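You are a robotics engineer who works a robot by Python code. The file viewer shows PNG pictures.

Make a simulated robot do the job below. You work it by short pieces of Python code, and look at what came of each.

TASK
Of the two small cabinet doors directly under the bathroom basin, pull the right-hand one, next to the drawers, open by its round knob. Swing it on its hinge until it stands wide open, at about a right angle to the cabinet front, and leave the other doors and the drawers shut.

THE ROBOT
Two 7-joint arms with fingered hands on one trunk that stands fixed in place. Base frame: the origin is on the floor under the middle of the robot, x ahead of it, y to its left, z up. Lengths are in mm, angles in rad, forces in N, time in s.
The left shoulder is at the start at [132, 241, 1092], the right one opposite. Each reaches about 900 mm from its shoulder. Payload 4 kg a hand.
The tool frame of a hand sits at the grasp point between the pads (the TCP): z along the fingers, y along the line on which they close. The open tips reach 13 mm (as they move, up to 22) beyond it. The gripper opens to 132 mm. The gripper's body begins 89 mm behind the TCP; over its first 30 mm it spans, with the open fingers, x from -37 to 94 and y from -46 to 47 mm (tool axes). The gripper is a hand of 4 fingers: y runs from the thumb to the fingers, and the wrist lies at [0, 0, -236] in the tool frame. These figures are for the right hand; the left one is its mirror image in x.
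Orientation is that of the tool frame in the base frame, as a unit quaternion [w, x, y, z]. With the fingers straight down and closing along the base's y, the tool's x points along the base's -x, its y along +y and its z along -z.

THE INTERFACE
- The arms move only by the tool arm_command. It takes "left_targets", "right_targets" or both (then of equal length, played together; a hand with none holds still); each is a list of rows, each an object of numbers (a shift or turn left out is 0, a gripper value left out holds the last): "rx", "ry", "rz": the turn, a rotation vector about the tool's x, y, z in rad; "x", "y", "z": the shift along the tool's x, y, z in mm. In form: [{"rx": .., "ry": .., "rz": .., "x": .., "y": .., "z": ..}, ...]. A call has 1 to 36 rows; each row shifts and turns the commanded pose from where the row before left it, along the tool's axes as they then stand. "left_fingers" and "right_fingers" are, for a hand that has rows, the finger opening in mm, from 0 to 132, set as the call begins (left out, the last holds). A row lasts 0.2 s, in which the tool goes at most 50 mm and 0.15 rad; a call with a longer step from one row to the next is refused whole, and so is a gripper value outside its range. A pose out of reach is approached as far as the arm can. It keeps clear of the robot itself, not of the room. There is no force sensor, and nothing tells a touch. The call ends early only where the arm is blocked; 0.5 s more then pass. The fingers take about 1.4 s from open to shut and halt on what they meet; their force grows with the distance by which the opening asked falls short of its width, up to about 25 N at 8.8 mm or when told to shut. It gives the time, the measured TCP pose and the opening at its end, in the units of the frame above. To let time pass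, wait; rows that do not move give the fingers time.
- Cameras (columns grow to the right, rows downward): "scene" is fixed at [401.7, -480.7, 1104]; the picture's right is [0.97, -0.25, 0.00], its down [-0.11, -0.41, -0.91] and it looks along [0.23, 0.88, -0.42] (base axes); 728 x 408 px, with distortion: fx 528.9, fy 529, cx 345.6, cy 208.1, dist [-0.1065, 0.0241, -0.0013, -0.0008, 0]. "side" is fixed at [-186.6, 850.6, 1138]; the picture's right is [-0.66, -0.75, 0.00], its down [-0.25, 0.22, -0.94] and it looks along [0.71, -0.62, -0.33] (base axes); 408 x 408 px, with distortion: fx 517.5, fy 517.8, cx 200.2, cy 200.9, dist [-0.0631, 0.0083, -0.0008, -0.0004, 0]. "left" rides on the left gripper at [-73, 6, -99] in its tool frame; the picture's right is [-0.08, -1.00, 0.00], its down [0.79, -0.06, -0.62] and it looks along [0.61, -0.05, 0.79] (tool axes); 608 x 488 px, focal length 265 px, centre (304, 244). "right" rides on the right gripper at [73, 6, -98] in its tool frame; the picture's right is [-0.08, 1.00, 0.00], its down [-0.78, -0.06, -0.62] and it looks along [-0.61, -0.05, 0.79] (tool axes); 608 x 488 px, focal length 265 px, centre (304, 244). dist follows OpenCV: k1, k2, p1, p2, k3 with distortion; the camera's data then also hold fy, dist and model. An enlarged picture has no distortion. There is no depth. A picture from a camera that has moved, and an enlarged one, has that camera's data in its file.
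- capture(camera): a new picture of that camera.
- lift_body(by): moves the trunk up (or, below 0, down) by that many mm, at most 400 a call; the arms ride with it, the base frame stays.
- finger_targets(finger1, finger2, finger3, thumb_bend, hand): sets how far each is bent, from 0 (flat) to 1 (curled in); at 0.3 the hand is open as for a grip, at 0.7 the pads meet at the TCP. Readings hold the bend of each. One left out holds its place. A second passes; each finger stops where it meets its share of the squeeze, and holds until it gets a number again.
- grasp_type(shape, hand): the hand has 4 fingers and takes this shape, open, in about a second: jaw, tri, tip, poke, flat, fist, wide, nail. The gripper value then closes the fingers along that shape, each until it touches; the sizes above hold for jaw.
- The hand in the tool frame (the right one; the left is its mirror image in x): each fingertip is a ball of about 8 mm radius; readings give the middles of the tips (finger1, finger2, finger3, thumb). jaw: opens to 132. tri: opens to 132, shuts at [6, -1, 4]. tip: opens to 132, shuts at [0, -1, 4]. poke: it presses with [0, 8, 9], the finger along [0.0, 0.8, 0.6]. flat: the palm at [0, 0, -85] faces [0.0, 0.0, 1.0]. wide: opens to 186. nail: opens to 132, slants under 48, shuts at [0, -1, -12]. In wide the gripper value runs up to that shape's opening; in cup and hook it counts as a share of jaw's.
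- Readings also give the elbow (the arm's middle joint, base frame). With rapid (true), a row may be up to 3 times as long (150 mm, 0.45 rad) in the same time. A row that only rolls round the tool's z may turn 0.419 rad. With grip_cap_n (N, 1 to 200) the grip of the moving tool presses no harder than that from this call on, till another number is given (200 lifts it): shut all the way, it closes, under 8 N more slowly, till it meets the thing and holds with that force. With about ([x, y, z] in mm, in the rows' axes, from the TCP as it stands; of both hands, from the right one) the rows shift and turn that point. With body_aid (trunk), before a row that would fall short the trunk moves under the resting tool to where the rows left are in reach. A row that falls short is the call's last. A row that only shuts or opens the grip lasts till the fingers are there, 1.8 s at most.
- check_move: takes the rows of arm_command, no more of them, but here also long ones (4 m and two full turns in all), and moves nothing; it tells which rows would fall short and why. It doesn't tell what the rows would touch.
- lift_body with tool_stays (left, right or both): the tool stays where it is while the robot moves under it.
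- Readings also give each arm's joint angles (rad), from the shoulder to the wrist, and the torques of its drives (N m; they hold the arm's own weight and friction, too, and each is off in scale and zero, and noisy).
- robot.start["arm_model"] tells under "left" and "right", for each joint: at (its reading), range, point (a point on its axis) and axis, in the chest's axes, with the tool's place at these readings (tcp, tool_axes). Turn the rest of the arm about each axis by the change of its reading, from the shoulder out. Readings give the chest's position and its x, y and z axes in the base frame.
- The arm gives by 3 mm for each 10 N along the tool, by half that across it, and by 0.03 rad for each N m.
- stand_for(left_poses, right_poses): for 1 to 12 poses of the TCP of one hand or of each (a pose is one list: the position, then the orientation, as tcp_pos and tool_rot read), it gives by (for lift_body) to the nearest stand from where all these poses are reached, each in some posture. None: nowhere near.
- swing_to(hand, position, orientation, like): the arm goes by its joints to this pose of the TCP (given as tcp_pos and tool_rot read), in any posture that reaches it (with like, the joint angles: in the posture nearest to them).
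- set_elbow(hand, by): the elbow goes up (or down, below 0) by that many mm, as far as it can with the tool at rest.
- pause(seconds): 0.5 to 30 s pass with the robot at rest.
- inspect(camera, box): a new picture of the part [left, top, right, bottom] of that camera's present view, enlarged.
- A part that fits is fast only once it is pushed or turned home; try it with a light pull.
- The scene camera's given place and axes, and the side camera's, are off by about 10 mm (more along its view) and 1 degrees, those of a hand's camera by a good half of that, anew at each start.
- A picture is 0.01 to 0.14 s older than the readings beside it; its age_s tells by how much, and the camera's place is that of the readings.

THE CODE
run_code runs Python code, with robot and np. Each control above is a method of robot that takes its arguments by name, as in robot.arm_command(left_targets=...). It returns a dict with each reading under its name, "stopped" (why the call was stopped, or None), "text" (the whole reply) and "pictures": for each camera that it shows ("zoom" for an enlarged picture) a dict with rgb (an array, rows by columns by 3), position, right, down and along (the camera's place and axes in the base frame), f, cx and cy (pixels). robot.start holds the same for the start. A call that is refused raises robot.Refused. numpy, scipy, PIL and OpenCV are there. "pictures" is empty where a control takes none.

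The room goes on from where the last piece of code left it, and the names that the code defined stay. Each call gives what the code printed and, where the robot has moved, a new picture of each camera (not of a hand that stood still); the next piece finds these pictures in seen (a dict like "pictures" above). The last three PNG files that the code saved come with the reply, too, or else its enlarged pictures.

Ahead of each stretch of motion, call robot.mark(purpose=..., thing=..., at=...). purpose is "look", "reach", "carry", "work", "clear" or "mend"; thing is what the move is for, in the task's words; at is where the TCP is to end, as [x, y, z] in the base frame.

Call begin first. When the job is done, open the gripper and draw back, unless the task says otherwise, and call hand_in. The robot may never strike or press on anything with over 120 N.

Request:
begin()

```text
The code runs in /workdir/runs/start0.
time: 0.0
left_tcp_pos: [444.3, 372.3, 831.0]
left_tool_rot: [0.0, 0.0, 1.0, 0.0]
left_grip_width: 131.9
left_shape: jaw
left_bend: [0.3, 0.3, 0.3, 0.3]
left_fingertips: [[-22.5, 73.4, 4.8], [0.4, 73.7, 5.7], [23.2, 73.2, 5.8], [0.4, -75.6, 4.4]]
left_joint angles: [2.896, 0.154, -0.37, 2.253, 0.25, -0.312, 0.939]
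left_joint torques: [11.94, -3.43, -1.19, -2.07, 0.07, -0.01, -0.01]
left_elbow: [341.1, 303.2, 1361.4]
right_tcp_pos: [577.7, -34.5, 918.0]
right_tool_rot: [0.0, 0.0, 1.0, 0.0]
right_grip_width: 132.2
right_shape: jaw
right_bend: [0.3, 0.3, 0.3, 0.3]
right_fingertips: [[23.0, 73.6, 5.1], [-0.4, 74.6, 5.3], [-22.6, 74.6, 4.5], [-0.2, -75.1, 3.7]]
right_joint angles: [2.676, 0.044, 0.688, 1.641, -0.623, -0.953, -0.677]
right_joint torques: [16.79, 3.1, 3.68, -3.99, 0.02, 0.03, -0.04]
right_elbow: [390.1, -237.1, 1316.7]
trunk travel left (down, up): [-109.0, 242.0]
chest position: [113.9, 0.1, 1098.6]
chest axes: [[0.9473, -0.0002, -0.3203], [0.0002, 1.0, 0.0], [0.3203, -0.0001, 0.9473]]
at 0 s; pictures: scene, right, left, side
```

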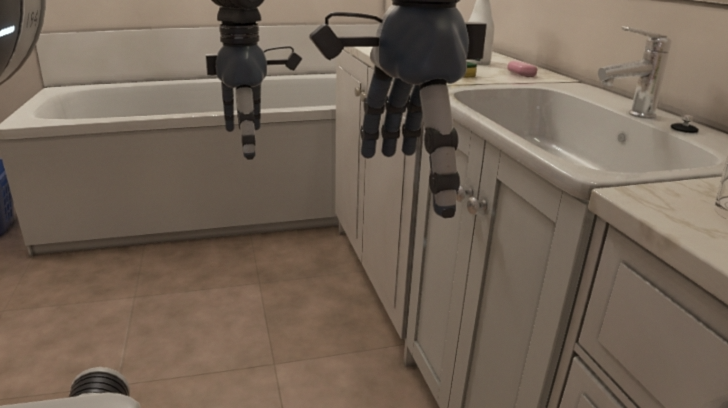

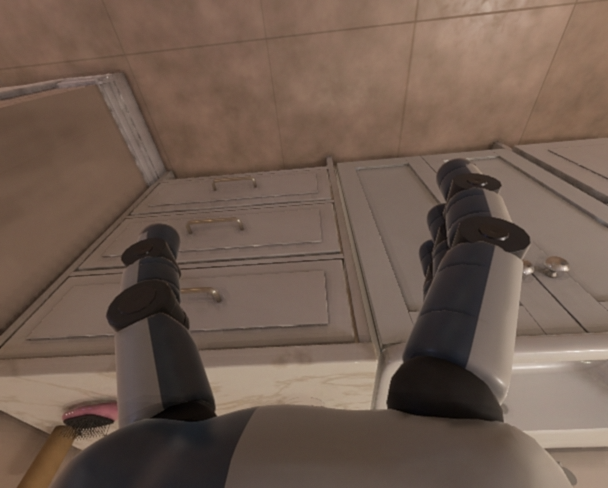

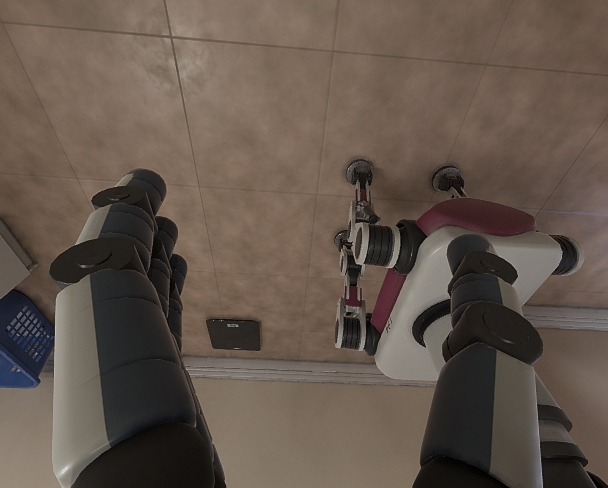

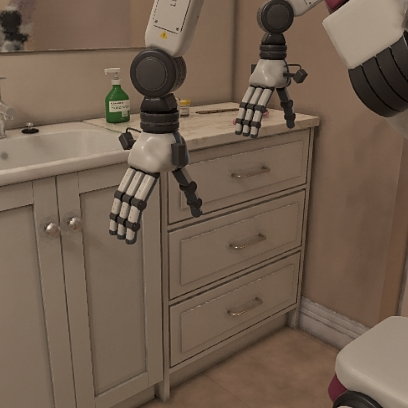

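```python
import json
print({k:v for k,v in robot.start.items() if k not in('pictures','text')})
for k,p in robot.start['pictures'].items():
    print(k,{a:b for a,b in p.items() if a!='rgb'})
from PIL import Image
z1=robot.inspect(camera='scene',box=[420,130,620,330])
z2=robot.inspect(camera='side',box=[0,150,200,350])
z3=robot.inspect(camera='right',box=[480,200,608,328])
for z in (z1,z2,z3): print({a:b for a,b in z['pictures']['zoom'].items() if a!='rgb'}, z['pictures']['zoom']['rgb'].shape)
```

```text
{'stopped': None, 'time': 0.0, 'left_tcp_pos': [444.3, 372.3, 831.0], 'left_tool_rot': [0.0, 0.0, 1.0, 0.0], 'left_grip_width': 131.9, 'left_shape': 'jaw', 'left_bend': [0.3, 0.3, 0.3, 0.3], 'left_fingertips': [[-22.5, 73.4, 4.8], [0.4, 73.7, 5.7], [23.2, 73.2, 5.8], [0.4, -75.6, 4.4]], 'left_joint angles': [2.896, 0.154, -0.37, 2.253, 0.25, -0.312, 0.939], 'left_joint torques': [11.94, -3.43, -1.19, -2.07, 0.07, -0.01, -0.01], 'left_elbow': [341.1, 303.2, 1361.4], 'right_tcp_pos': [577.7, -34.5, 918.0], 'right_tool_rot': [0.0, 0.0, 1.0, 0.0], 'right_grip_width': 132.2, 'right_shape': 'jaw', 'right_bend': [0.3, 0.3, 0.3, 0.3], 'right_fingertips': [[23.0, 73.6, 5.1], [-0.4, 74.6, 5.3], [-22.6, 74.6, 4.5], [-0.2, -75.1, 3.7]], 'right_joint angles': [2.676, 0.044, 0.688, 1.641, -0.623, -0.953, -0.677], 'right_joint torques': [16.79, 3.1, 3.68, -3.99, 0.02, 0.03, -0.04], 'right_elbow': [390.1, -237.1, 1316.7], 'trunk travel left (down, up)': [-109.0, 242.0], 'chest position': [113.9, 0.1, 1098.6], 'chest axes': [[0.9473, -0.0002, -0.3203], [0.0002, 1.0, 0.0], [0.3203, -0.0001, 0.9473]], 'arm_model': {'left': {'at': [2.8955, 0.15376, -0.37018, 2.25287, 0.24993, -0.31189, 0.93969], 'range': [[-1.15192, 2.96706], [-0.40143, 2.56563], [-2.56563, 2.56563], [0.03491, 2.51327],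 [-2.86234, 2.86234], [-2.00713, 2.00713], [-3.00197, 3.00197]], 'point': [[20.0, 170.2, 0.0], [20.0, 241.2, 0.0], [44.8, 257.0, 98.7], [129.7, 304.6, 320.4], [207.2, 333.4, 254.3], [323.5, 372.4, 77.2], [341.1, 372.4, 25.1]], 'axis': [[0.0, -1.0, 0.0], [-0.9699, 0.0, 0.2436], [-0.2407, -0.1531, -0.9584], [-0.3856, 0.9213, -0.0503], [-0.5397, -0.181, 0.8221], [0.5587, -0.8075, 0.189], [-0.3205, 0.0, 0.9473]], 'slides': [False, False, False, False, False, False, False], 'tcp': [399.2, 372.4, -146.7], 'tool_axes': [[-0.9473, 0.0003, -0.3205], [0.0003, 1.0, 0.0001], [0.3205, 0.0, -0.9473]]}, 'right': {'at': [2.67524, 0.04398, 0.68818, 1.64148, -0.62343, -0.95365, -0.67632], 'range': [[-1.15192, 2.96706], [-0.40143, 2.56563], [-2.56563, 2.56563], [0.03491, 2.51327], [-2.86234, 2.86234], [-2.00713, 2.00713], [-3.00197, 3.00197]], 'point': [[20.0, -170.2, 0.0], [20.0, -241.2, 0.0], [66.3, -245.7, 91.9], [195.5, -237.0, 296.5], [278.5, -172.5, 283.9], [422.6, -35.5, 201.0], [440.3, -35.5, 148.9]], 'axis': [[0.0, -1.0, 0.0], [0.8932, 0.0, -0.4496], [0.4492, -0.044, 0.8924], [-0.552, 0.7717, 0.3159], [0.6691, 0.636, -0.3845], [0.7387, -0.626, 0.25], [0.3205, 0.0, -0.9472]], 'slides': [False, False, False, False, False, False, False], 'tcp': [498.4, -35.5, -22.9], 'tool_axes': [[-0.9472, 0.0001, -0.3205], [0.0001, 1.0, 0.0], [0.3205, 0.0, -0.9472]]}}}
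scene {'position': array([ 401.7, -480.7, 1104. ]), 'right': array([ 0.9683, -0.25  ,  0.    ]), 'down': array([-0.1061, -0.4108, -0.9055]), 'along': array([ 0.2264,  0.8768, -0.4243]), 'f': 528.9, 'cx': 345.6, 'cy': 208.1, 'fy': 529.0, 'dist': array([-0.1065,  0.0241, -0.0013, -0.0008,  0.    ]), 'model': 'radial', 'age_s': 0.082}
right {'position': array([ 504.3,  -30.1, 1015.9]), 'right': array([7.81e-02, 9.97e-01, 2.00e-04]), 'down': array([ 0.7841, -0.0616,  0.6176]), 'along': array([ 0.6157, -0.0481, -0.7865]), 'f': 264.9, 'cx': 304.0, 'cy': 244.0, 'age_s': 0.086}
left {'position': array([518. , 377.8, 928.9]), 'right': array([ 7.73e-02, -9.97e-01, -6.00e-04]), 'down': array([-0.785 , -0.0613,  0.6164]), 'along': array([-0.6146, -0.0472, -0.7874]), 'f': 264.9, 'cx': 304.0, 'cy': 244.0, 'age_s': 0.094}
side {'position': array([-186.6,  850.6, 1138. ]), 'right': array([-0.6604, -0.7509,  0.    ]), 'down': array([-0.2512,  0.221 , -0.9424]), 'along': array([ 0.7076, -0.6224, -0.3346]), 'f': 517.5, 'cx': 200.2, 'cy': 200.9, 'fy': 517.8, 'dist': array([-0.0631,  0.0083, -0.0008, -0.0004,  0.    ]), 'model': 'radial', 'age_s': 0.104}
{'position': array([ 401.7, -480.7, 1104. ]), 'right': array([ 0.9683, -0.25  ,  0.    ]), 'down': array([-0.1061, -0.4108, -0.9055]), 'along': array([ 0.2264,  0.8768, -0.4243]), 'f': 1044.3, 'cx': 9.2, 'cy': 158.5, 'age_s': 0.082} (409, 728, 3)
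{'position': array([-186.6,  850.6, 1138. ]), 'right': array([-0.6604, -0.7509,  0.    ]), 'down': array([-0.2512,  0.221 , -0.9424]), 'along': array([ 0.7076, -0.6224, -0.3346]), 'f': 1040.2, 'cx': 408.2, 'cy': 103.3, 'age_s': 0.104} (408, 408, 3)
{'position': array([ 504.3,  -30.1, 1015.9]), 'right': array([7.81e-02, 9.97e-01, 2.00e-04]), 'down': array([ 0.7841, -0.0616,  0.6176]), 'along': array([ 0.6157, -0.0481, -0.7865]), 'f': 1009.8, 'cx': -551.0, 'cy': 167.8, 'age_s': 0.086} (488, 608, 3)
at 0 s; pictures: 002_zoom.png, 003_zoom.png, 004_zoom.png
```

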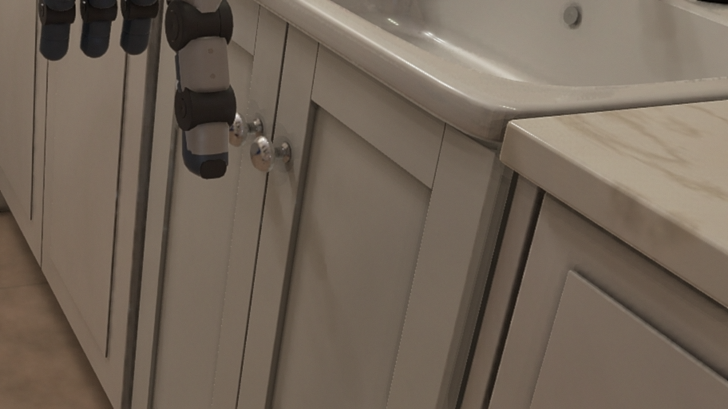

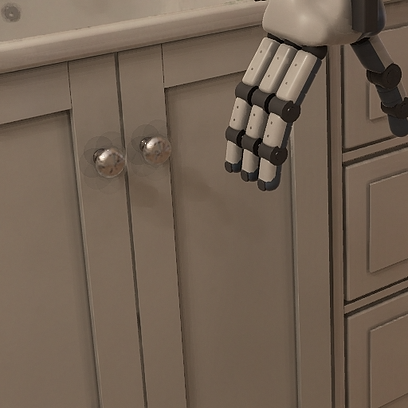

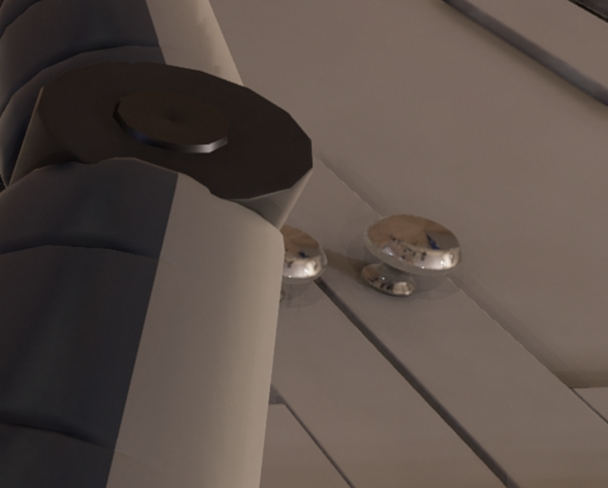

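```python
import cv2
from scipy.spatial.transform import Rotation as Rot
def ray(p,u,v):
    if 'dist' in p and p.get('dist') is not None:
        K=np.array([[p['f'],0,p['cx']],[0,p.get('fy',p['f']),p['cy']],[0,0,1]])
        x,y=cv2.undistortPoints(np.array([[[u,v]]],float),K,np.array(p['dist']))[0,0]
    else:
        x=(u-p['cx'])/p['f']; y=(v-p['cy'])/p['f']
    d=np.array(p['right'])*x+np.array(p['down'])*y+np.array(p['along'])
    return np.array(p['position'],float),d/np.linalg.norm(d)
def tri(*rs):
    A=np.zeros((3,3));b=np.zeros(3)
    for o,d in rs:
        M=np.eye(3)-np.outer(d,d);A+=M;b+=M@o
    X=np.linalg.solve(A,b)
    return X.round(1),[round(float(np.linalg.norm(np.cross(X-o,d))),1) for o,d in rs]
def proj(p,X):
    d=np.array(X,float)-p['position']
    x,y,z=d@p['right'],d@p['down'],d@p['along']
    x/=z;y/=z
    if 'dist' in p and p.get('dist') is not None:
        k1,k2,p1,p2,k3=p['dist'];r2=x*x+y*y
        s=1+k1*r2+k2*r2*r2
        x,y=x*s+2*p1*x*y+p2*(r2+2*x*x),y*s+p1*(r2+2*y*y)+2*p2*x*y
    return np.array([p['cx']+p['f']*x,p['cy']+p.get('fy',p['f'])*y])
def plane(r,ax,val):
    o,d=r;t=(val-o[ax])/d[ax];return (o+t*d).round(1)
Z1,Z2,Z3=[z['pictures']['zoom'] for z in (z1,z2,z3)]
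S=robot.start['pictures']
print('right knob',tri(ray(Z1,262,154),ray(Z2,157,150)))
print('right knob',tri(ray(Z1,262,154),ray(Z2,157,150),ray(Z3,282,250)))
print('left knob',tri(ray(Z1,236,130),ray(Z2,110,163),ray(Z3,413,244)))
print('left knob',tri(ray(Z1,236,130),ray(Z3,413,244)))
print('left knob',tri(ray(Z2,110,163),ray(Z3,413,244)))
a=robot.inspect(camera='right',box=[300,130,460,390])['pictures']['zoom']
b=robot.inspect(camera='side',box=[40,280,200,408])['pictures']['zoom']
c=robot.inspect(camera='scene',box=[440,170,520,230])['pictures']['zoom']
for z in (a,b,c): print({k:v for k,v in z.items() if k in('f','cx','cy')})
```

```text
right knob (array([855.6, 327.5, 684.1]), [4.8, 4.8])
right knob (array([852.7, 326.8, 681.5]), [8.6, 1.2, 7.5])
left knob (array([854. , 385.4, 681.1]), [8.8, 1.4, 7.6])
left knob (array([844.2, 370.1, 691.3]), [7.8, 7.8])
left knob (array([851.3, 385.1, 677.6]), [3.2, 3.2])
{'f': 497.1, 'cx': 161.4, 'cy': 214.0}
{'f': 1298.3, 'cx': 408.3, 'cy': -130.8}
{'f': 3556.5, 'cx': -548.7, 'cy': 258.7}
at 0 s; pictures: 005_zoom.png, 006_zoom.png, 007_zoom.png
```

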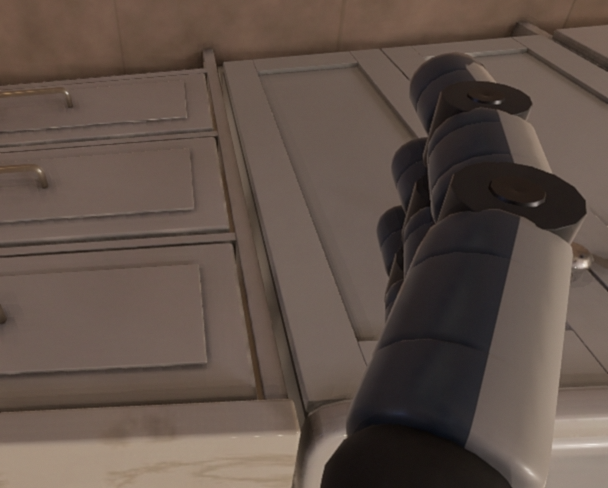

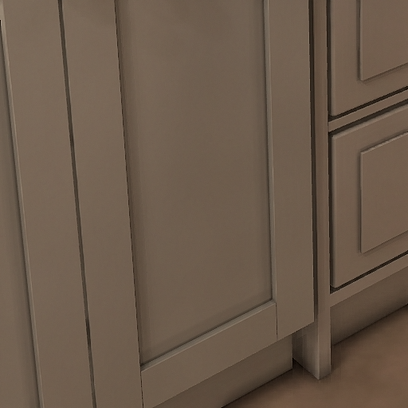

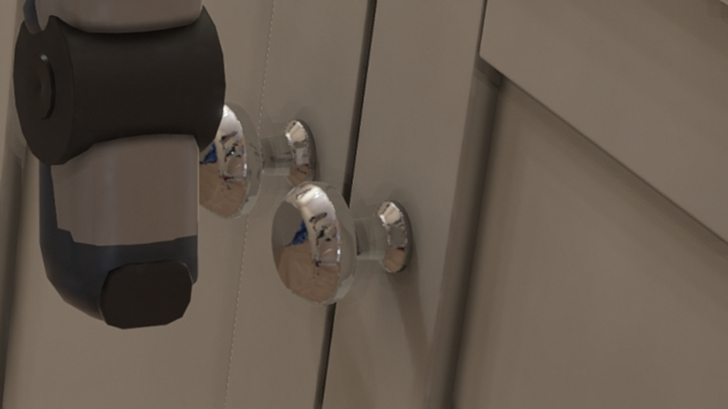

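```python
print('door bottom hinge corner',tri(ray(a,223,62),ray(b,314,321)))
print('panel bottom hinge corner',tri(ray(a,256,68),ray(b,276,301)))
print('panel top hinge corner',tri(ray(a,358,341),ray(Z1,432,188)))
print('panel top free corner',tri(ray(Z1,311,100),ray(Z2,164,87),ray(Z3,283,404)))
print('left door panel top corner',tri(ray(Z2,71,108),ray(Z3,572,388)))
print('foot',tri(ray(a,208,49),ray(b,319,379)))
# fingertips
def pose(r,h): 
    q=r[h+'_tool_rot'];return np.array(r[h+'_tcp_pos'],float),Rot.from_quat([q[1],q[2],q[3],q[0]])
for h in('left','right'):
    p,R=pose(robot.start,h)
    for t in robot.start[h+'_fingertips']:
        X=p+R.apply(t);print(h,X.round(1),proj(S['scene'],X).round(1),proj(S['side'],X).round(1),proj(S[h],X).round(1))
def draw(P,pts,name,sc=1):
    im=np.ascontiguousarray(P['rgb']).copy()
    if sc!=1: im=cv2.resize(im,None,fx=sc,fy=sc,interpolation=cv2.INTER_CUBIC)
    for X in pts:
        X=np.array(X,float);dd=(X-P['position'])@P['along']
        if dd<=0: continue
        u=proj(P,X)*sc
        cv2.circle(im,(int(u[0]),int(u[1])),max(2,int(8*P['f']/dd*sc)),(255,0,0),1)
        cv2.circle(im,(int(u[0]),int(u[1])),1,(255,255,0),1)
    Image.fromarray(im).save(name)
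tips=[pose(robot.start,h)[0]+pose(robot.start,h)[1].apply(t) for h in('left','right') for t in robot.start[h+'_fingertips']]
d1=robot.inspect(camera='scene',box=[210,90,470,230])['pictures']['zoom']
d2=robot.inspect(camera='side',box=[100,60,310,270])['pictures']['zoom']
draw(d1,tips,'t1.png',1.5);draw(d2,tips,'t2.png',2);draw(S['left'],tips[:4],'t3.png',1.5)
```

```text
door bottom hinge corner (array([879.2,  63. ,  76.7]), [4.0, 4.0])
panel bottom hinge corner (array([873.9, 119. , 136.7]), [6.6, 6.6])
panel top hinge corner (array([875.9, 113.2, 748.7]), [7.0, 7.0])
panel top free corner (array([879.5, 297.6, 745.7]), [8.0, 1.1, 7.0])
left door panel top corner (array([875. , 413.4, 743.6]), [3.5, 3.5])
foot (array([894.2,  43.6, -33.6]), [6.8, 6.8])
left [466.8 445.7 826.2] [251.7 132.3] [119.8 226.3] [130.2 177.8]
left [443.9 446.  825.3] [238.9 133.8] [127.7 231.1] [146.5 222.9]
left [421.1 445.5 825.2] [226.  134.9] [136.4 235.5] [160.2 259.3]
left [443.9 296.7 826.6] [245.6 160.8] [199.9 208.2] [457.3 244.2]
right [554.7  39.1 912.9] [362.4 155.6] [256.2 129.1] [481.7 174.9]
right [578.1  40.1 912.7] [382.7 153.7] [247.9 127.6] [466.8 222.1]
right [600.3  40.1 913.5] [401.9 151.4] [240.6 125.7] [454.6 259. ]
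right [ 577.9 -109.6  914.3] [437.6 208.8] [292.  118.6] [153.1 243.7]
at 0 s; pictures: t1.png, t2.png, t3.png
```

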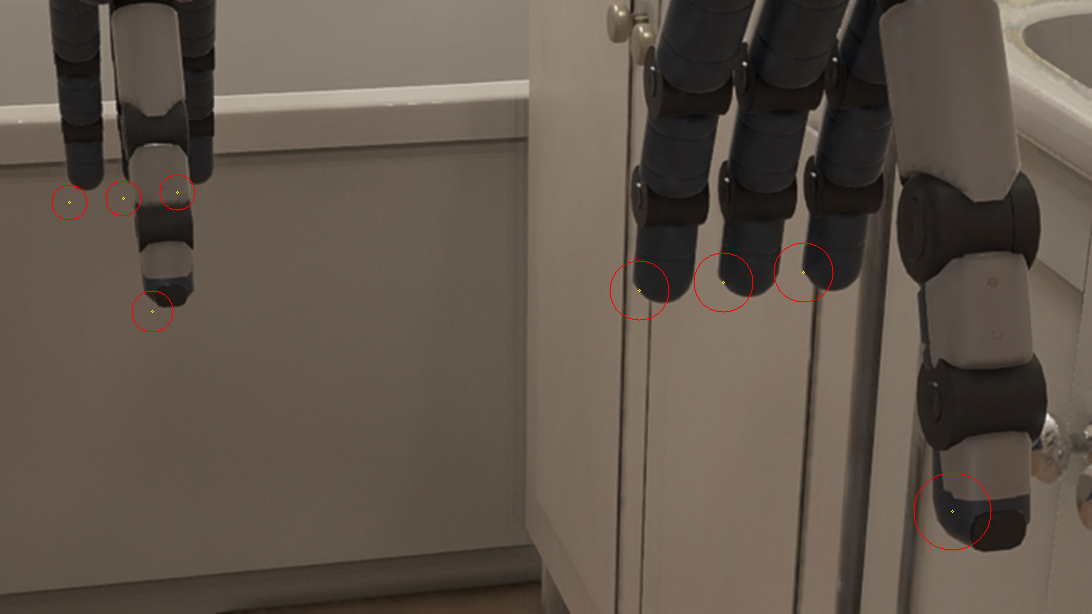

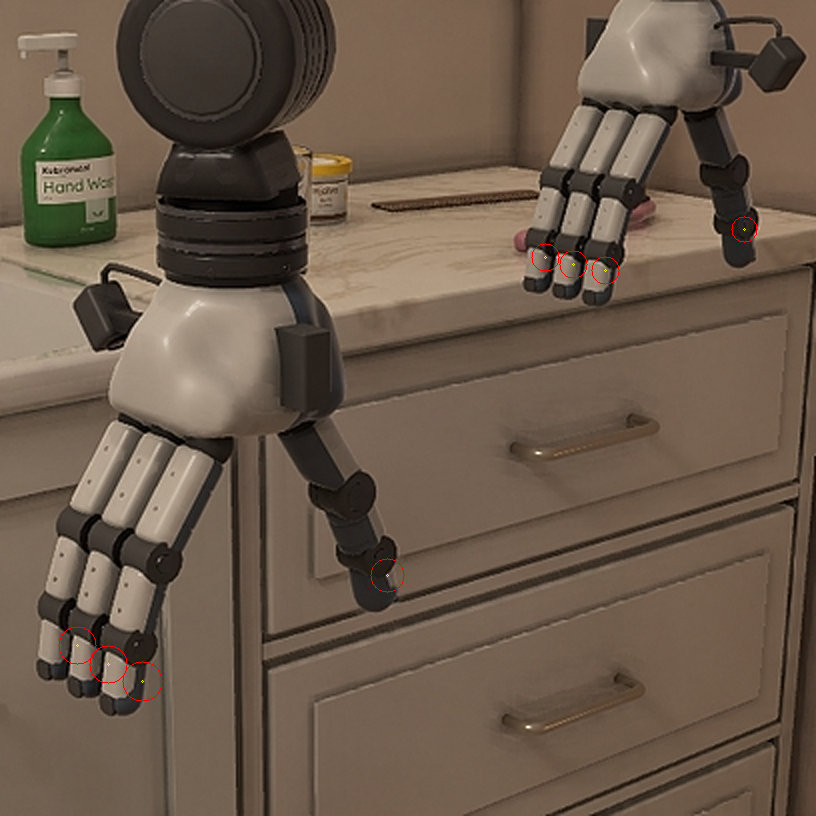

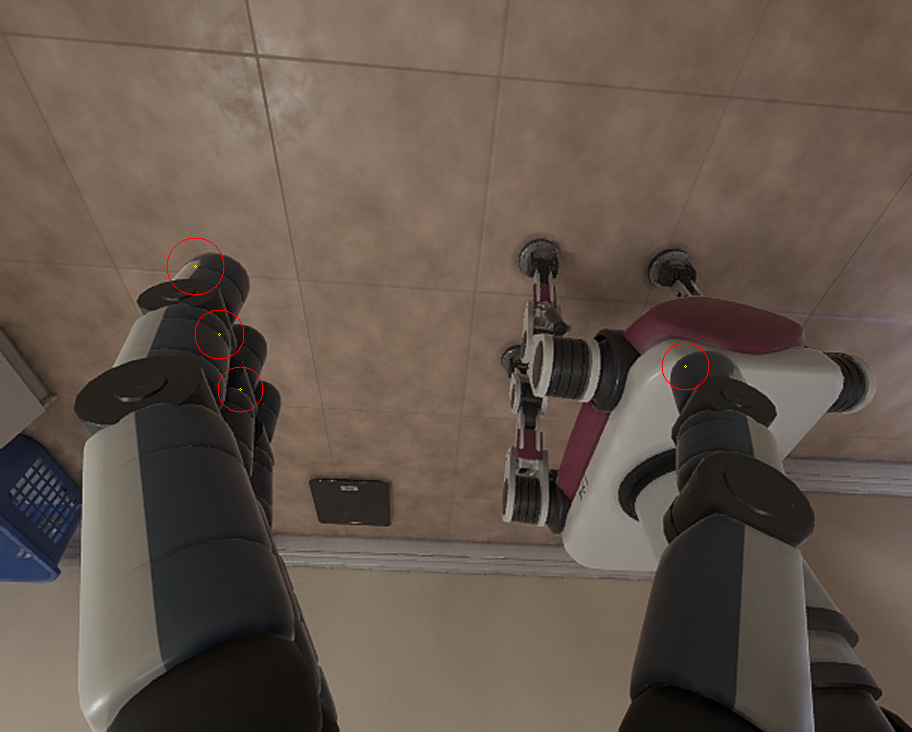

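```python
e1=robot.inspect(camera='right',box=[100,140,520,300])['pictures']['zoom']
e2=robot.inspect(camera='left',box=[90,150,510,310])['pictures']['zoom']
draw(e1,tips[4:],'t1.png',2);draw(e2,tips[:4],'t2.png',2)
```

```text
at 0 s; pictures: t1.png, t2.png
```

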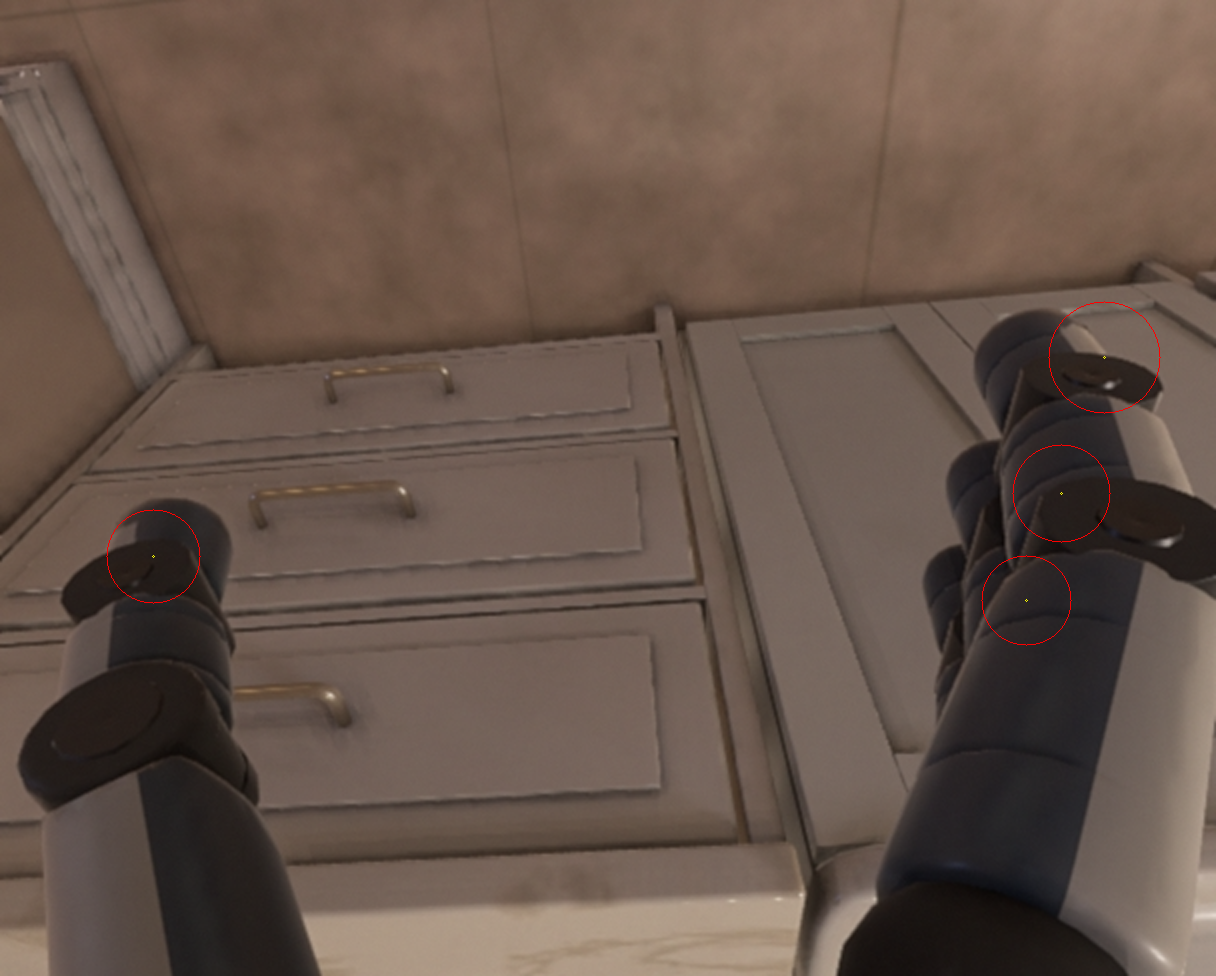

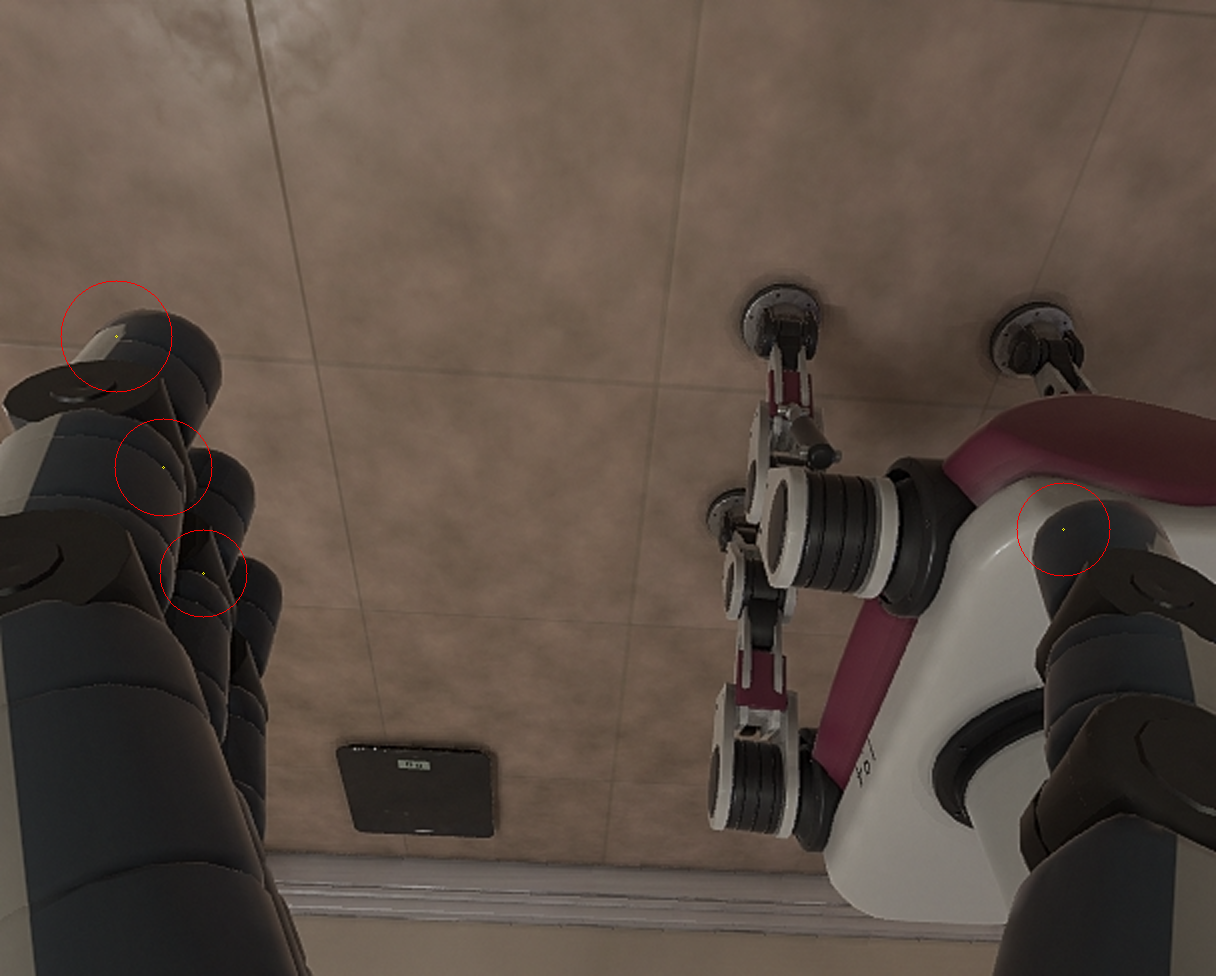

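```python
from scipy.optimize import least_squares
names=['scene','side','right','left']
def corr(P,c):
    # c: shift (camera axes) , rotvec (camera axes)
    M=np.stack([P['right'],P['down'],P['along']],1)
    M2=M@Rot.from_rotvec(c[3:]).as_matrix()
    Q=dict(P);Q['position']=np.array(P['position'])+M@c[:3];Q['right'],Q['down'],Q['along']=M2.T
    return Q
known=[] # cam,pic,uv,X,sigma_px
def K(cam,P,sc,uv,X,smm=1.2): known.append((cam,P,np.array(uv)/sc,np.array(X),smm))
for uv,i in(((198,167),0),((86,173),2),((165,288),3),((664,274),4),((748,268),5),((831,262),6),((982,508),7)): K('scene',d1,1.5,uv,tips[i])
for uv,i in(((54,665),0),((86,681),1),((121,697),2),((374,593),3),((597,294),4),((567,288),5),((537,281),6),((738,254),7)): K('side',d2,2,uv,tips[i],1.5)
for uv,i in(((1032,366),4),((996,488),5),((967,590),6),((180,549),7)): K('right',e1,2,uv,tips[i])
for uv,i in(((162,368),0),((205,497),1),((238,600),2),((1086,550),3)): K('left',e2,2,uv,tips[i])
obs={'rknob':[('scene',c,314,243),('side',Z2,156,150)],
'lknob':[('side',Z2,109,163),('right',Z3,413,246),('scene',c,222,160)],
'rbase':[('scene',c,394,237)],
'door_bh':[('right',a,223,62),('side',b,314,321)],
'panel_bh':[('right',a,256,68),('side',b,276,301)],
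'panel_th':[('right',a,358,341),('scene',Z1,432,188)],
'panel_tf':[('scene',Z1,311,100),('side',Z2,164,87),('right',Z3,283,404)],
'lpanel_t':[('side',Z2,71,108),('right',Z3,572,388)],
'foot':[('right',a,208,49),('side',b,319,379)]}
del obs['rbase']
def solve():
    keys=list(obs)
    x0=np.r_[np.zeros(24),np.concatenate([tri(*[ray(P,u,v) for _,P,u,v in obs[k]])[0] for k in keys])]
    def res(x):
        C={n:x[6*i:6*i+6] for i,n in enumerate(names)};r=[]
        for n in names:
            s=1 if n in('scene','side') else .6
            r+=list(C[n][:3]/(np.array([7,7,12])*s))+list(C[n][3:]/(0.013*s))
        for cam,P,uv,X,smm in known:
            Q=corr(P,C[cam]);d=(X-Q['position'])@Q['along'];r+=list((proj(Q,X)-uv)*d/Q['f']/smm)
        for j,k in enumerate(keys):
            X=x[24+3*j:27+3*j]
            for cam,P,u,v in obs[k]:
                Q=corr(P,C[cam]);d=(X-Q['position'])@Q['along'];r+=list((proj(Q,X)-[u,v])*d/Q['f']/(0.5+1.2*d/Q['f']))
            if k=='foot': r.append(X[2]/3)
        return np.array(r)
    s=least_squares(res,x0)
    cov=np.linalg.inv(s.jac.T@s.jac);sd=np.sqrt(np.diag(cov))
    C={n:s.x[6*i:6*i+6] for i,n in enumerate(names)}
    for n in names: print(n,C[n][:3].round(1),np.degrees(C[n][3:]).round(2))
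    pts={k:s.x[24+3*j:27+3*j] for j,k in enumerate(keys)}
    for j,k in enumerate(keys): print(k,pts[k].round(1),sd[24+3*j:27+3*j].round(1))
    print('cost',s.cost,len(s.fun),np.abs(s.fun).max())
    return C,pts
C,pts=solve()
```

```text
scene [ 0.9 -0.9 14.7] [-0.39 -0.53 -1.15]
side [ 5.7 -0.1  5.2] [ 0.59  0.08 -0.91]
right [  4.    1.  -13.3] [-0.3  -0.27  0.02]
left [-4.8 -3.8 -2.3] [ 0.13 -0.13  0.16]
rknob [841.9 322.7 691.4] [2.4 2.6 2.1]
lknob [841.9 381.1 690.7] [2.4 2.6 2.1]
door_bh [864.7  57.4 107.3] [5.8 4.3 5.4]
panel_bh [860.5 113.3 165.1] [5.4 4.  4.8]
panel_th [865.8 115.  757.1] [3.9 2.7 3.1]
panel_tf [866.2 294.9 755.1] [2.4 2.3 2.1]
lpanel_t [864.5 409.1 755.2] [2.7 2.6 2.2]
foot [8.797e+02 3.770e+01 2.000e-01] [5.8 4.6 2.9]
cost 13.474686034505629 107 1.841703243024651
at 0 s; pictures: none, as the robot has not moved
```

```python
cc=corr(c,C['scene'])
for nm,uv in (('head',(314,243)),('base',(394,237)),('front',(296,246))): print(nm,plane(ray(cc,*uv),1,322.7))
print('door top hinge side',plane(ray(corr(Z1,C['scene']),499,152),0,865), 'basin lip', )
def Rhand(head,pitch,up=1,roll=0):
    h,p=np.radians([head,pitch])
    z=np.array([np.cos(h)*np.cos(p),np.sin(h)*np.cos(p),-np.sin(p)])
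    y=np.array([0,0,1.])*up;y=y-(y@z)*z;y/=np.linalg.norm(y)
    return Rot.from_matrix(np.stack([np.cross(y,z),y,z],1))*Rot.from_rotvec([0,0,np.radians(roll)])
def quat(R):
    q=R.as_quat();return [float(q[3]),*map(float,q[:3])]
H=np.array([868,58,0.]);KN=np.array([842,323,691.])
def Rz(d): return Rot.from_rotvec([0,0,np.radians(d)])
def knob(th): return H+Rz(th).apply(KN-H)
for up in(1,-1):
  for pitch in(0,15,30):
    for h0,h1 in((0,45),(0,65),(-20,70),(0,90)):
        P=[list(map(float,knob(t)))+quat(Rhand(h0+(h1-h0)*t/90,pitch,up)) for t in(0,30,60,75,90)]
        r=robot.stand_for(left_poses=P)
        print(up,pitch,h0,h1,r['text'][:160].replace('\n',' | '))
```

```text
head [841.9 322.7 691.4]
base [865.7 322.7 690.9]
front [836.7 322.7 691. ]
door top hinge side [865.   56.7 813.4] basin lip
1 0 0 45 by: -100.0
1 0 0 65 by: None
1 0 -20 70 by: None
1 0 0 90 by: None
1 15 0 45 by: -100.0
1 15 0 65 by: None
1 15 -20 70 by: None
1 15 0 90 by: None
1 30 0 45 by: None
1 30 0 65 by: None
1 30 -20 70 by: None
1 30 0 90 by: None
-1 0 0 45 by: -100.0
-1 0 0 65 by: None
-1 0 -20 70 by: None
-1 0 0 90 by: None
-1 15 0 45 by: -100.0
-1 15 0 65 by: None
-1 15 -20 70 by: None
-1 15 0 90 by: None
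-1 30 0 45 by: None
-1 30 0 65 by: None
-1 30 -20 70 by: None
-1 30 0 90 by: None
at 0 s; pictures: scene, side
```

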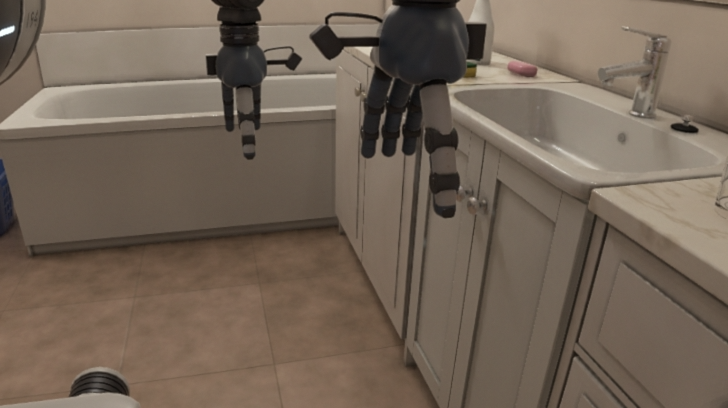

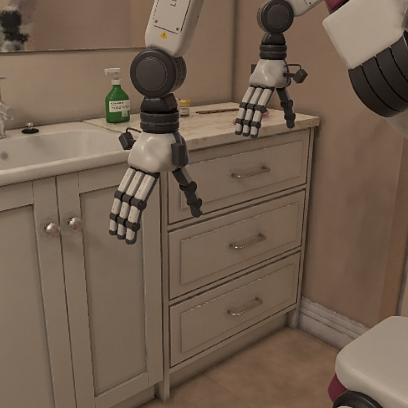

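```python
def sf(p,R):
    return robot.stand_for(left_poses=[list(map(float,p))+quat(R)])['by']
for th,hs in((90,(0,15,25,35,45,50,55,60,70,90)),(0,(-45,-30,-15,0,15,30))):
  print('door',th,knob(th).round(),hs)
  for pitch in(-15,0,15,30,45,60,75):
    print(pitch,[sf(knob(th),Rhand(h,pitch,1)) for h in hs])
```

```text
door 90 [603.  32. 691.] (0, 15, 25, 35, 45, 50, 55, 60, 70, 90)
-15 [-100.0, -100.0, -100.0, -100.0, -100.0, -100.0, None, None, None, None]
0 [0.0, -100.0, -100.0, -100.0, -100.0, -100.0, None, None, None, None]
15 [0.0, 0.0, 0.0, -100.0, -100.0, None, None, None, None, None]
30 [0.0, 0.0, -100.0, None, None, None, None, None, None, None]
45 [0.0, 0.0, None, None, None, None, None, None, None, None]
60 [0.0, -100.0, -100.0, None, None, None, None, -100.0, None, None]
75 [-100.0, -100.0, -100.0, -100.0, -100.0, 100.0, 100.0, None, None, None]
door 0 [842. 323. 691.] (-45, -30, -15, 0, 15, 30)
-15 [None, -100.0, -100.0, -100.0, -100.0, -100.0]
0 [-100.0, -100.0, -100.0, -100.0, -100.0, -100.0]
15 [-100.0, -100.0, -100.0, -100.0, -100.0, -100.0]
30 [-100.0, -100.0, -100.0, -100.0, -100.0, -100.0]
45 [-100.0, -100.0, -100.0, -100.0, -100.0, -100.0]
60 [-100.0, -100.0, -100.0, -100.0, -100.0, -100.0]
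75 [-100.0, -100.0, -100.0, -100.0, -100.0, -100.0]
at 0 s; pictures: scene, side
```

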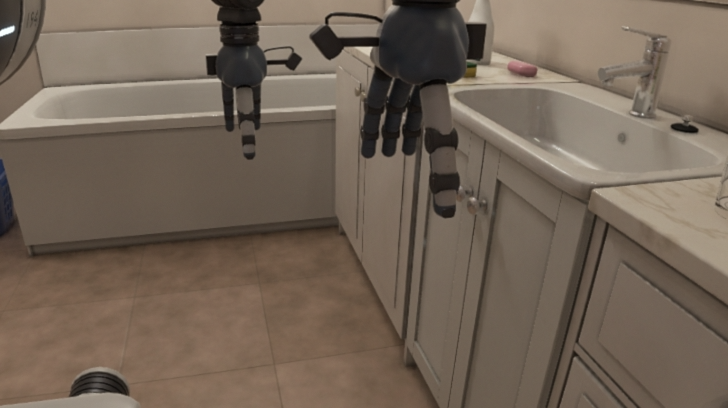

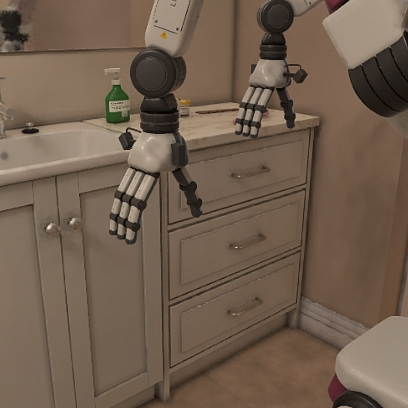

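```python
def show(r,keys=('time','left_tcp_pos','left_tool_rot','left_grip_width','left_bend','left_fingertips','left_joint angles','left_joint torques','left_elbow','right_tcp_pos','right_elbow','chest position','chest axes','trunk travel left (down, up)','stopped')):
    for k in keys:
        if k in r: print(k,r[k])
robot.mark(purpose='reach',thing='round knob of the right-hand door under the basin',at=[842,323,691])
r=robot.lift_body(by=-100,tool_stays='right')
print(r['text'])
last=r
```

```text
time: 2.3
left_tcp_pos: [442.0, 372.7, 721.8]
left_tool_rot: [-0.022, 0.0, 1.0, -0.001]
left_grip_width: 132.0
left_shape: jaw
left_bend: [0.3, 0.3, 0.3, 0.3]
left_fingertips: [[-22.5, 73.4, 4.8], [0.4, 73.7, 5.7], [23.2, 73.2, 5.8], [0.4, -75.6, 4.4]]
left_joint angles: [2.965, -0.29, -0.745, 2.449, 1.356, -0.702, -0.164]
left_joint torques: [11.76, 0.83, -4.2, -0.79, 0.13, 0.02, 0.09]
left_elbow: [465.8, 162.4, 1195.0]
right_tcp_pos: [577.5, -36.3, 918.0]
right_tool_rot: [0.001, 0.0, 1.0, 0.0]
right_grip_width: 132.2
right_shape: jaw
right_bend: [0.3, 0.3, 0.3, 0.3]
right_fingertips: [[23.0, 73.6, 5.1], [-0.4, 74.6, 5.3], [-22.6, 74.6, 4.5], [-0.2, -75.1, 3.7]]
right_joint angles: [2.971, 0.332, 1.187, 1.799, -0.901, -1.354, -0.318]
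right_joint torques: [14.48, 0.54, 5.69, -3.6, -0.01, 0.15, -0.11]
right_elbow: [454.7, -326.2, 1207.6]
trunk travel left (down, up): [-9.0, 342.0]
chest position: [187.9, -0.7, 998.0]
chest axes: [[0.7936, 0.0, -0.6085], [0.0, 1.0, 0.0], [0.6085, 0.0, 0.7936]]
at 2 s; pictures: scene, left, side
```

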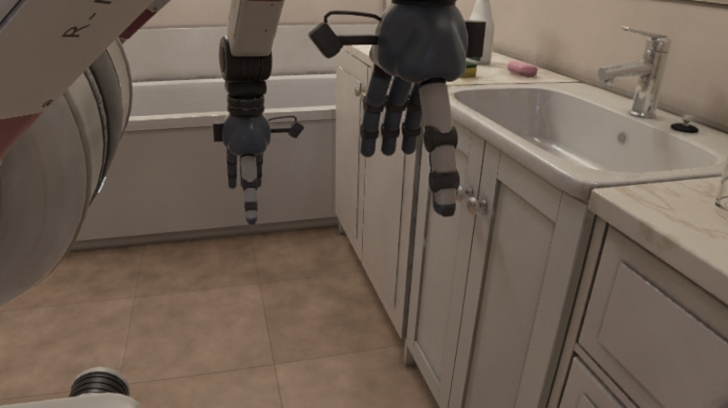

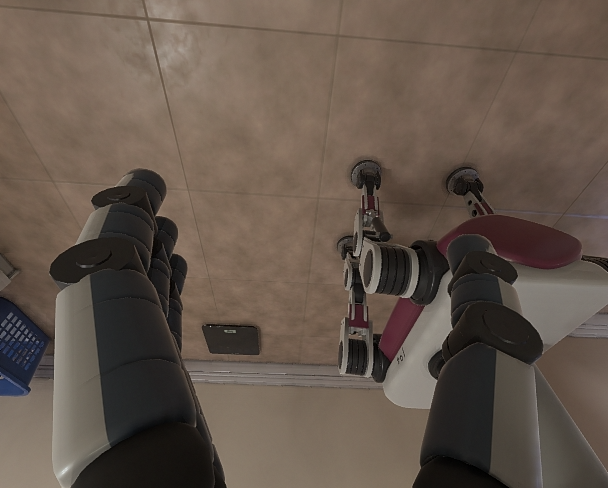

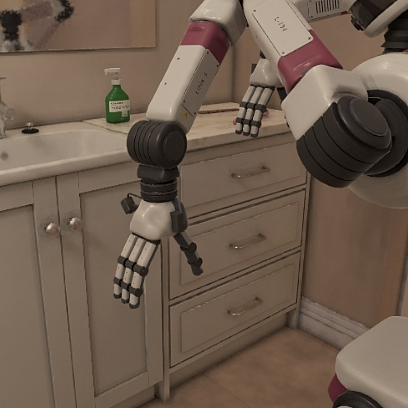

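```python
AM=robot.start['arm_model']
def fk(q,h='left',rd=None):
    rd=rd or last;m=AM[h];R=np.eye(3);t=np.zeros(3);P=[]
    for i in range(7):
        p=np.array(m['point'][i]);ax=np.array(m['axis'][i]);ax=ax/np.linalg.norm(ax)
        P.append(R@p+t)
        Ri=Rot.from_rotvec(ax*(q[i]-m['at'][i])).as_matrix()
        t=R@(p-Ri@p)+t;R=R@Ri
    Cm=np.array(rd['chest axes']).T;c0=np.array(rd['chest position'])
    return Cm@(R@np.array(m['tcp'])+t)+c0,Cm@R@np.array(m['tool_axes']).T,[Cm@p+c0 for p in P]
p,R,P=fk(last['left_joint angles']);print(p.round(),R.round(2),P[3].round())
def ik(p,R,q0,h='left',w=0.0,qr=None):
    lo,hi=np.array(AM[h]['range']).T
    Rm=R.as_matrix();qr=np.array(q0 if qr is None else qr)
    def f(q):
        pp,RR,_=fk(q,h)
        return np.r_[pp-p,300*Rot.from_matrix(RR@Rm.T).as_rotvec(),w*(q-qr)]
    s=least_squares(f,np.clip(q0,lo+1e-3,hi-1e-3),bounds=(lo,hi),max_nfev=60)
    return s.x,np.linalg.norm(s.fun[:6])
rng=np.random.default_rng(0);lo,hi=np.array(AM['left']['range']).T
for th,hd in((0,-15),(90,25),(90,40),(90,50)):
  print('door',th,'heading',hd);sol=[]
  for i in range(24):
    q,e=ik(knob(th),Rhand(hd,0,1),rng.uniform(lo,hi))
    if e<1: sol.append(q)
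  for q in sorted(sol,key=lambda q:q[0]): print(q.round(2),fk(q)[2][3].round())
```

```text
[441. 372. 721.] [[-1.    0.   -0.04]
 [ 0.    1.   -0.  ]
 [ 0.04 -0.   -1.  ]] [ 466.  162. 1195.]
door 0 heading -15
[-1.11  2.24 -2.23  1.5  -1.12  0.89 -0.37] [426. 496. 923.]
[-0.93  2.37 -2.57  1.5  -1.    1.06 -0.25] [460. 469. 956.]
[ 0.99  0.78  2.56  1.5   1.42 -0.16  2.56] [313. 469. 752.]
[ 1.09  0.86  2.37  1.5  -1.57  0.27 -0.62] [325. 487. 778.]
[ 1.12  0.88  2.32  1.5   1.6  -0.3   2.52] [328. 490. 784.]
[ 1.24  0.94  2.11  1.5  -1.46  0.4  -0.6 ] [342. 501. 808.]
[ 1.26  0.94  2.08  1.5  -1.45  0.41 -0.59] [343. 502. 811.]
[ 1.36 -0.4  -1.93  1.5   0.81  1.26  1.47] [425. 134. 744.]
[ 1.73  0.99  1.38  1.5  -1.25  0.7  -0.47] [390. 510. 879.]
[ 1.75  0.98  1.34  1.5   1.9  -0.71  2.68] [392. 510. 882.]
[ 2.04  0.9   0.9   1.5   2.02 -0.9   2.78] [428. 495. 925.]
[ 2.08  0.88  0.84  1.5   2.04 -0.93  2.8 ] [434. 491. 931.]
[ 2.2   0.78  0.59  1.5   2.14 -1.05  2.88] [459. 470. 955.]
[ 2.21 -0.1  -0.57  1.5  -0.13  1.59  0.57] [547. 222. 956.]
[ 2.28  0.68  0.4   1.5  -0.91  1.15 -0.17] [480. 446. 973.]
[ 2.3   0.63  0.33  1.5   2.27 -1.19  3.  ] [488. 436. 979.]
[ 2.35  0.28 -0.1   1.5   2.58 -1.44 -2.99] [534. 339. 996.]
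door 90 heading 25
[ 0.37 -0.28  2.41  1.77 -1.88  1.06 -1.75] [136. 125. 668.]
[ 0.54 -0.13  2.25  1.77  1.46 -1.29  1.33] [184. 172. 649.]
[ 0.74 -0.    2.05  1.77 -1.49  1.55 -1.81] [247. 213. 645.]
[ 0.96  0.08  1.83  1.77  1.85 -1.8   1.38] [315. 240. 660.]
[ 0.98  0.09  1.8   1.77  1.87 -1.82  1.38] [322. 242. 662.]
[ 1.04  0.1   1.75  1.77 -1.22  1.88 -1.74] [338. 245. 668.]
[ 1.12  0.11  1.66  1.77 -1.14  1.96 -1.7 ] [362. 249. 680.]
[ 1.15  0.11  1.63  1.77 -1.11  1.99 -1.69] [370. 250. 684.]
[ 1.17  0.12  1.62  1.77 -1.1   2.01 -1.68] [374. 250. 687.]
[ 1.17  0.12  1.62  1.77 -1.1   2.01 -1.68] [374. 250. 687.]
door 90 heading 40
[ 0.65 -0.27  2.26  1.55  1.39 -1.57  1.38] [221. 125. 662.]
[ 0.71 -0.23  2.19  1.55  1.47 -1.65  1.37] [240. 139. 659.]
[ 0.88 -0.13  2.01  1.55  1.67 -1.85  1.37] [291. 169. 660.]
[ 0.92 -0.11  1.97  1.55  1.71 -1.9   1.38] [303. 174. 663.]
[ 1.01 -0.08  1.87  1.55 -1.32  2.   -1.74] [331. 184. 670.]
[ 1.01 -0.08  1.87  1.55 -1.32  2.   -1.74] [331. 184. 671.]
[ 1.01 -0.08  1.86  1.55 -1.32  2.01 -1.74] [332. 185. 671.]
door 90 heading 50
[ 0.71 -0.39  2.33  1.38  1.33 -1.7   1.44] [242.  90. 678.]
[ 0.85 -0.28  2.16  1.38 -1.61  1.88 -1.73] [282. 120. 673.]
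[ 0.93 -0.24  2.06  1.38  1.64 -1.98  1.41] [306. 134. 675.]
[ 0.94 -0.23  2.04  1.38 -1.48  2.   -1.73] [311. 136. 675.]
[ 0.95 -0.23  2.04  1.38  1.67 -2.    1.41] [312. 137. 676.]
[ 0.95 -0.23  2.03  1.38 -1.47  2.01 -1.73] [313. 137. 676.]
at 2 s; pictures: none, as the robot has not moved
```

```python
q0=np.array(last['left_joint angles'])
Rg=Rhand(-12,0,-1);zg=Rg.apply([0,0,1])
pre=KN-85*zg
for qr in([1.0,0.75,2.3,1.8,1.5,-0.3,-0.6],[0.8,0.6,2.3,1.8,1.5,-0.3,-0.6],[1.2,0.9,1.9,1.8,1.5,-0.3,-0.6]):
    q,e=ik(pre,Rg,qr,w=1.0);print(q.round(2),round(e,2),fk(q)[2][3].round())
qg,e=ik(pre,Rg,[1.0,0.75,2.3,1.8,1.5,-0.3,-0.6],w=1.0)
for s in np.linspace(0,1,11):
    p,R,P=fk(q0+(qg-q0)*s);print(round(s,1),p.round(),R[:,2].round(2),'elbow',P[3].round(),'wrist',P[5].round())
q=qg
for th in range(0,91,10):
    q,e=ik(knob(th),Rhand(-12+50*th/90,0,-1),q,w=1.0);print(th,q.round(2),round(e,2),fk(q)[2][3].round())
def rows_from(p,R,way):
    rows=[]
    for p2,R2 in way:
        d=R.inv().apply(np.array(p2)-p);rv=(R.inv()*R2).as_rotvec()
        rows.append(dict(x=float(d[0]),y=float(d[1]),z=float(d[2]),rx=float(rv[0]),ry=float(rv[1]),rz=float(rv[2])));p,R=np.array(p2,float),R2
    return rows
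p,R=pose(last,'left')
way=[(pre,Rg),(KN,Rg)]+[(knob(t),Rhand(-12+50*t/90,0,-1)) for t in range(10,91,10)]
print(robot.check_move(left_targets=rows_from(p,R,way))['text'])
```

```text
[ 0.87  1.05  2.39  1.78  1.82 -0.48 -0.82] 0.01 [266. 528. 807.]
[ 0.8   1.01  2.5   1.78  1.8  -0.42 -0.85] 0.01 [257. 521. 793.]
[ 1.13  1.14  2.03  1.78  1.87 -0.63 -0.74] 0.01 [293. 541. 843.]
0.0 [441. 372. 721.] [-0.04 -0.   -1.  ] elbow [ 466.  162. 1195.] wrist [452. 373. 957.]
0.1 [399. 268. 630.] [-0.25 -0.27 -0.93] elbow [ 512.  200. 1135.] wrist [458. 331. 850.]
0.2 [346. 146. 587.] [-0.38 -0.53 -0.76] elbow [ 539.  237. 1065.] wrist [437. 271. 766.]
0.3 [313.  24. 593.] [-0.4  -0.75 -0.52] elbow [547. 273. 994.] wrist [409. 202. 716.]
0.4 [324. -76. 634.] [-0.3  -0.92 -0.27] elbow [536. 310. 926.] wrist [394. 141. 698.]
0.5 [ 384. -134.  683.] [-0.08 -1.   -0.06] elbow [509. 348. 867.] wrist [402. 101. 696.]
0.6 [ 481. -137.  715.] [ 0.2  -0.98  0.07] elbow [469. 386. 820.] wrist [432.  94. 698.]
0.7 [588. -79. 721.] [ 0.49 -0.86  0.12] elbow [419. 424. 789.] wrist [472. 125. 694.]
0.8 [680.  33. 706.] [ 0.73 -0.67  0.09] elbow [365. 462. 777.] wrist [507. 192. 684.]
0.9 [737. 180. 688.] [ 0.9  -0.44  0.04] elbow [312. 497. 783.] wrist [525. 285. 679.]
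1.0 [759. 341. 691.] [ 0.98 -0.21  0.  ] elbow [266. 528. 807.] wrist [528. 390. 691.]
0 [ 1.09  0.85  2.35  1.53  1.8  -0.33 -0.84] 0.0 [326. 485. 776.]
10 [ 1.01  0.92  2.3   1.73  2.08 -0.56 -1.12] 0.01 [302. 501. 782.]
20 [ 0.93  0.93  2.28  1.9   2.17 -0.79 -1.28] 0.0 [284. 502. 776.]
30 [ 0.86  0.87  2.26  2.02  2.18 -1.   -1.41] 0.0 [271. 488. 756.]
40 [ 0.8   0.76  2.22  2.1   2.12 -1.18 -1.54] 0.0 [262. 460. 727.]
50 [ 0.77  0.61  2.18  2.11  2.02 -1.34 -1.65] 0.0 [256. 416. 694.]
60 [ 0.76  0.43  2.12  2.07  1.9  -1.48 -1.74] 0.0 [254. 361. 667.]
70 [ 0.77  0.25  2.07  1.96  1.79 -1.59 -1.79] 0.0 [257. 299. 650.]
80 [ 0.79  0.06  2.04  1.8   1.7  -1.7  -1.81] 0.0 [265. 235. 647.]
90 [ 0.84 -0.12  2.04  1.58  1.64 -1.79 -1.78] 0.0 [278. 171. 657.]
every row is in reach
left fingertips at the last pose, as now bent (base frame): [[592.0, 53.0, 615.0], [606.0, 35.0, 615.0], [621.0, 17.0, 615.0], [606.0, 34.0, 765.0]]
at 2 s; pictures: scene, side
```

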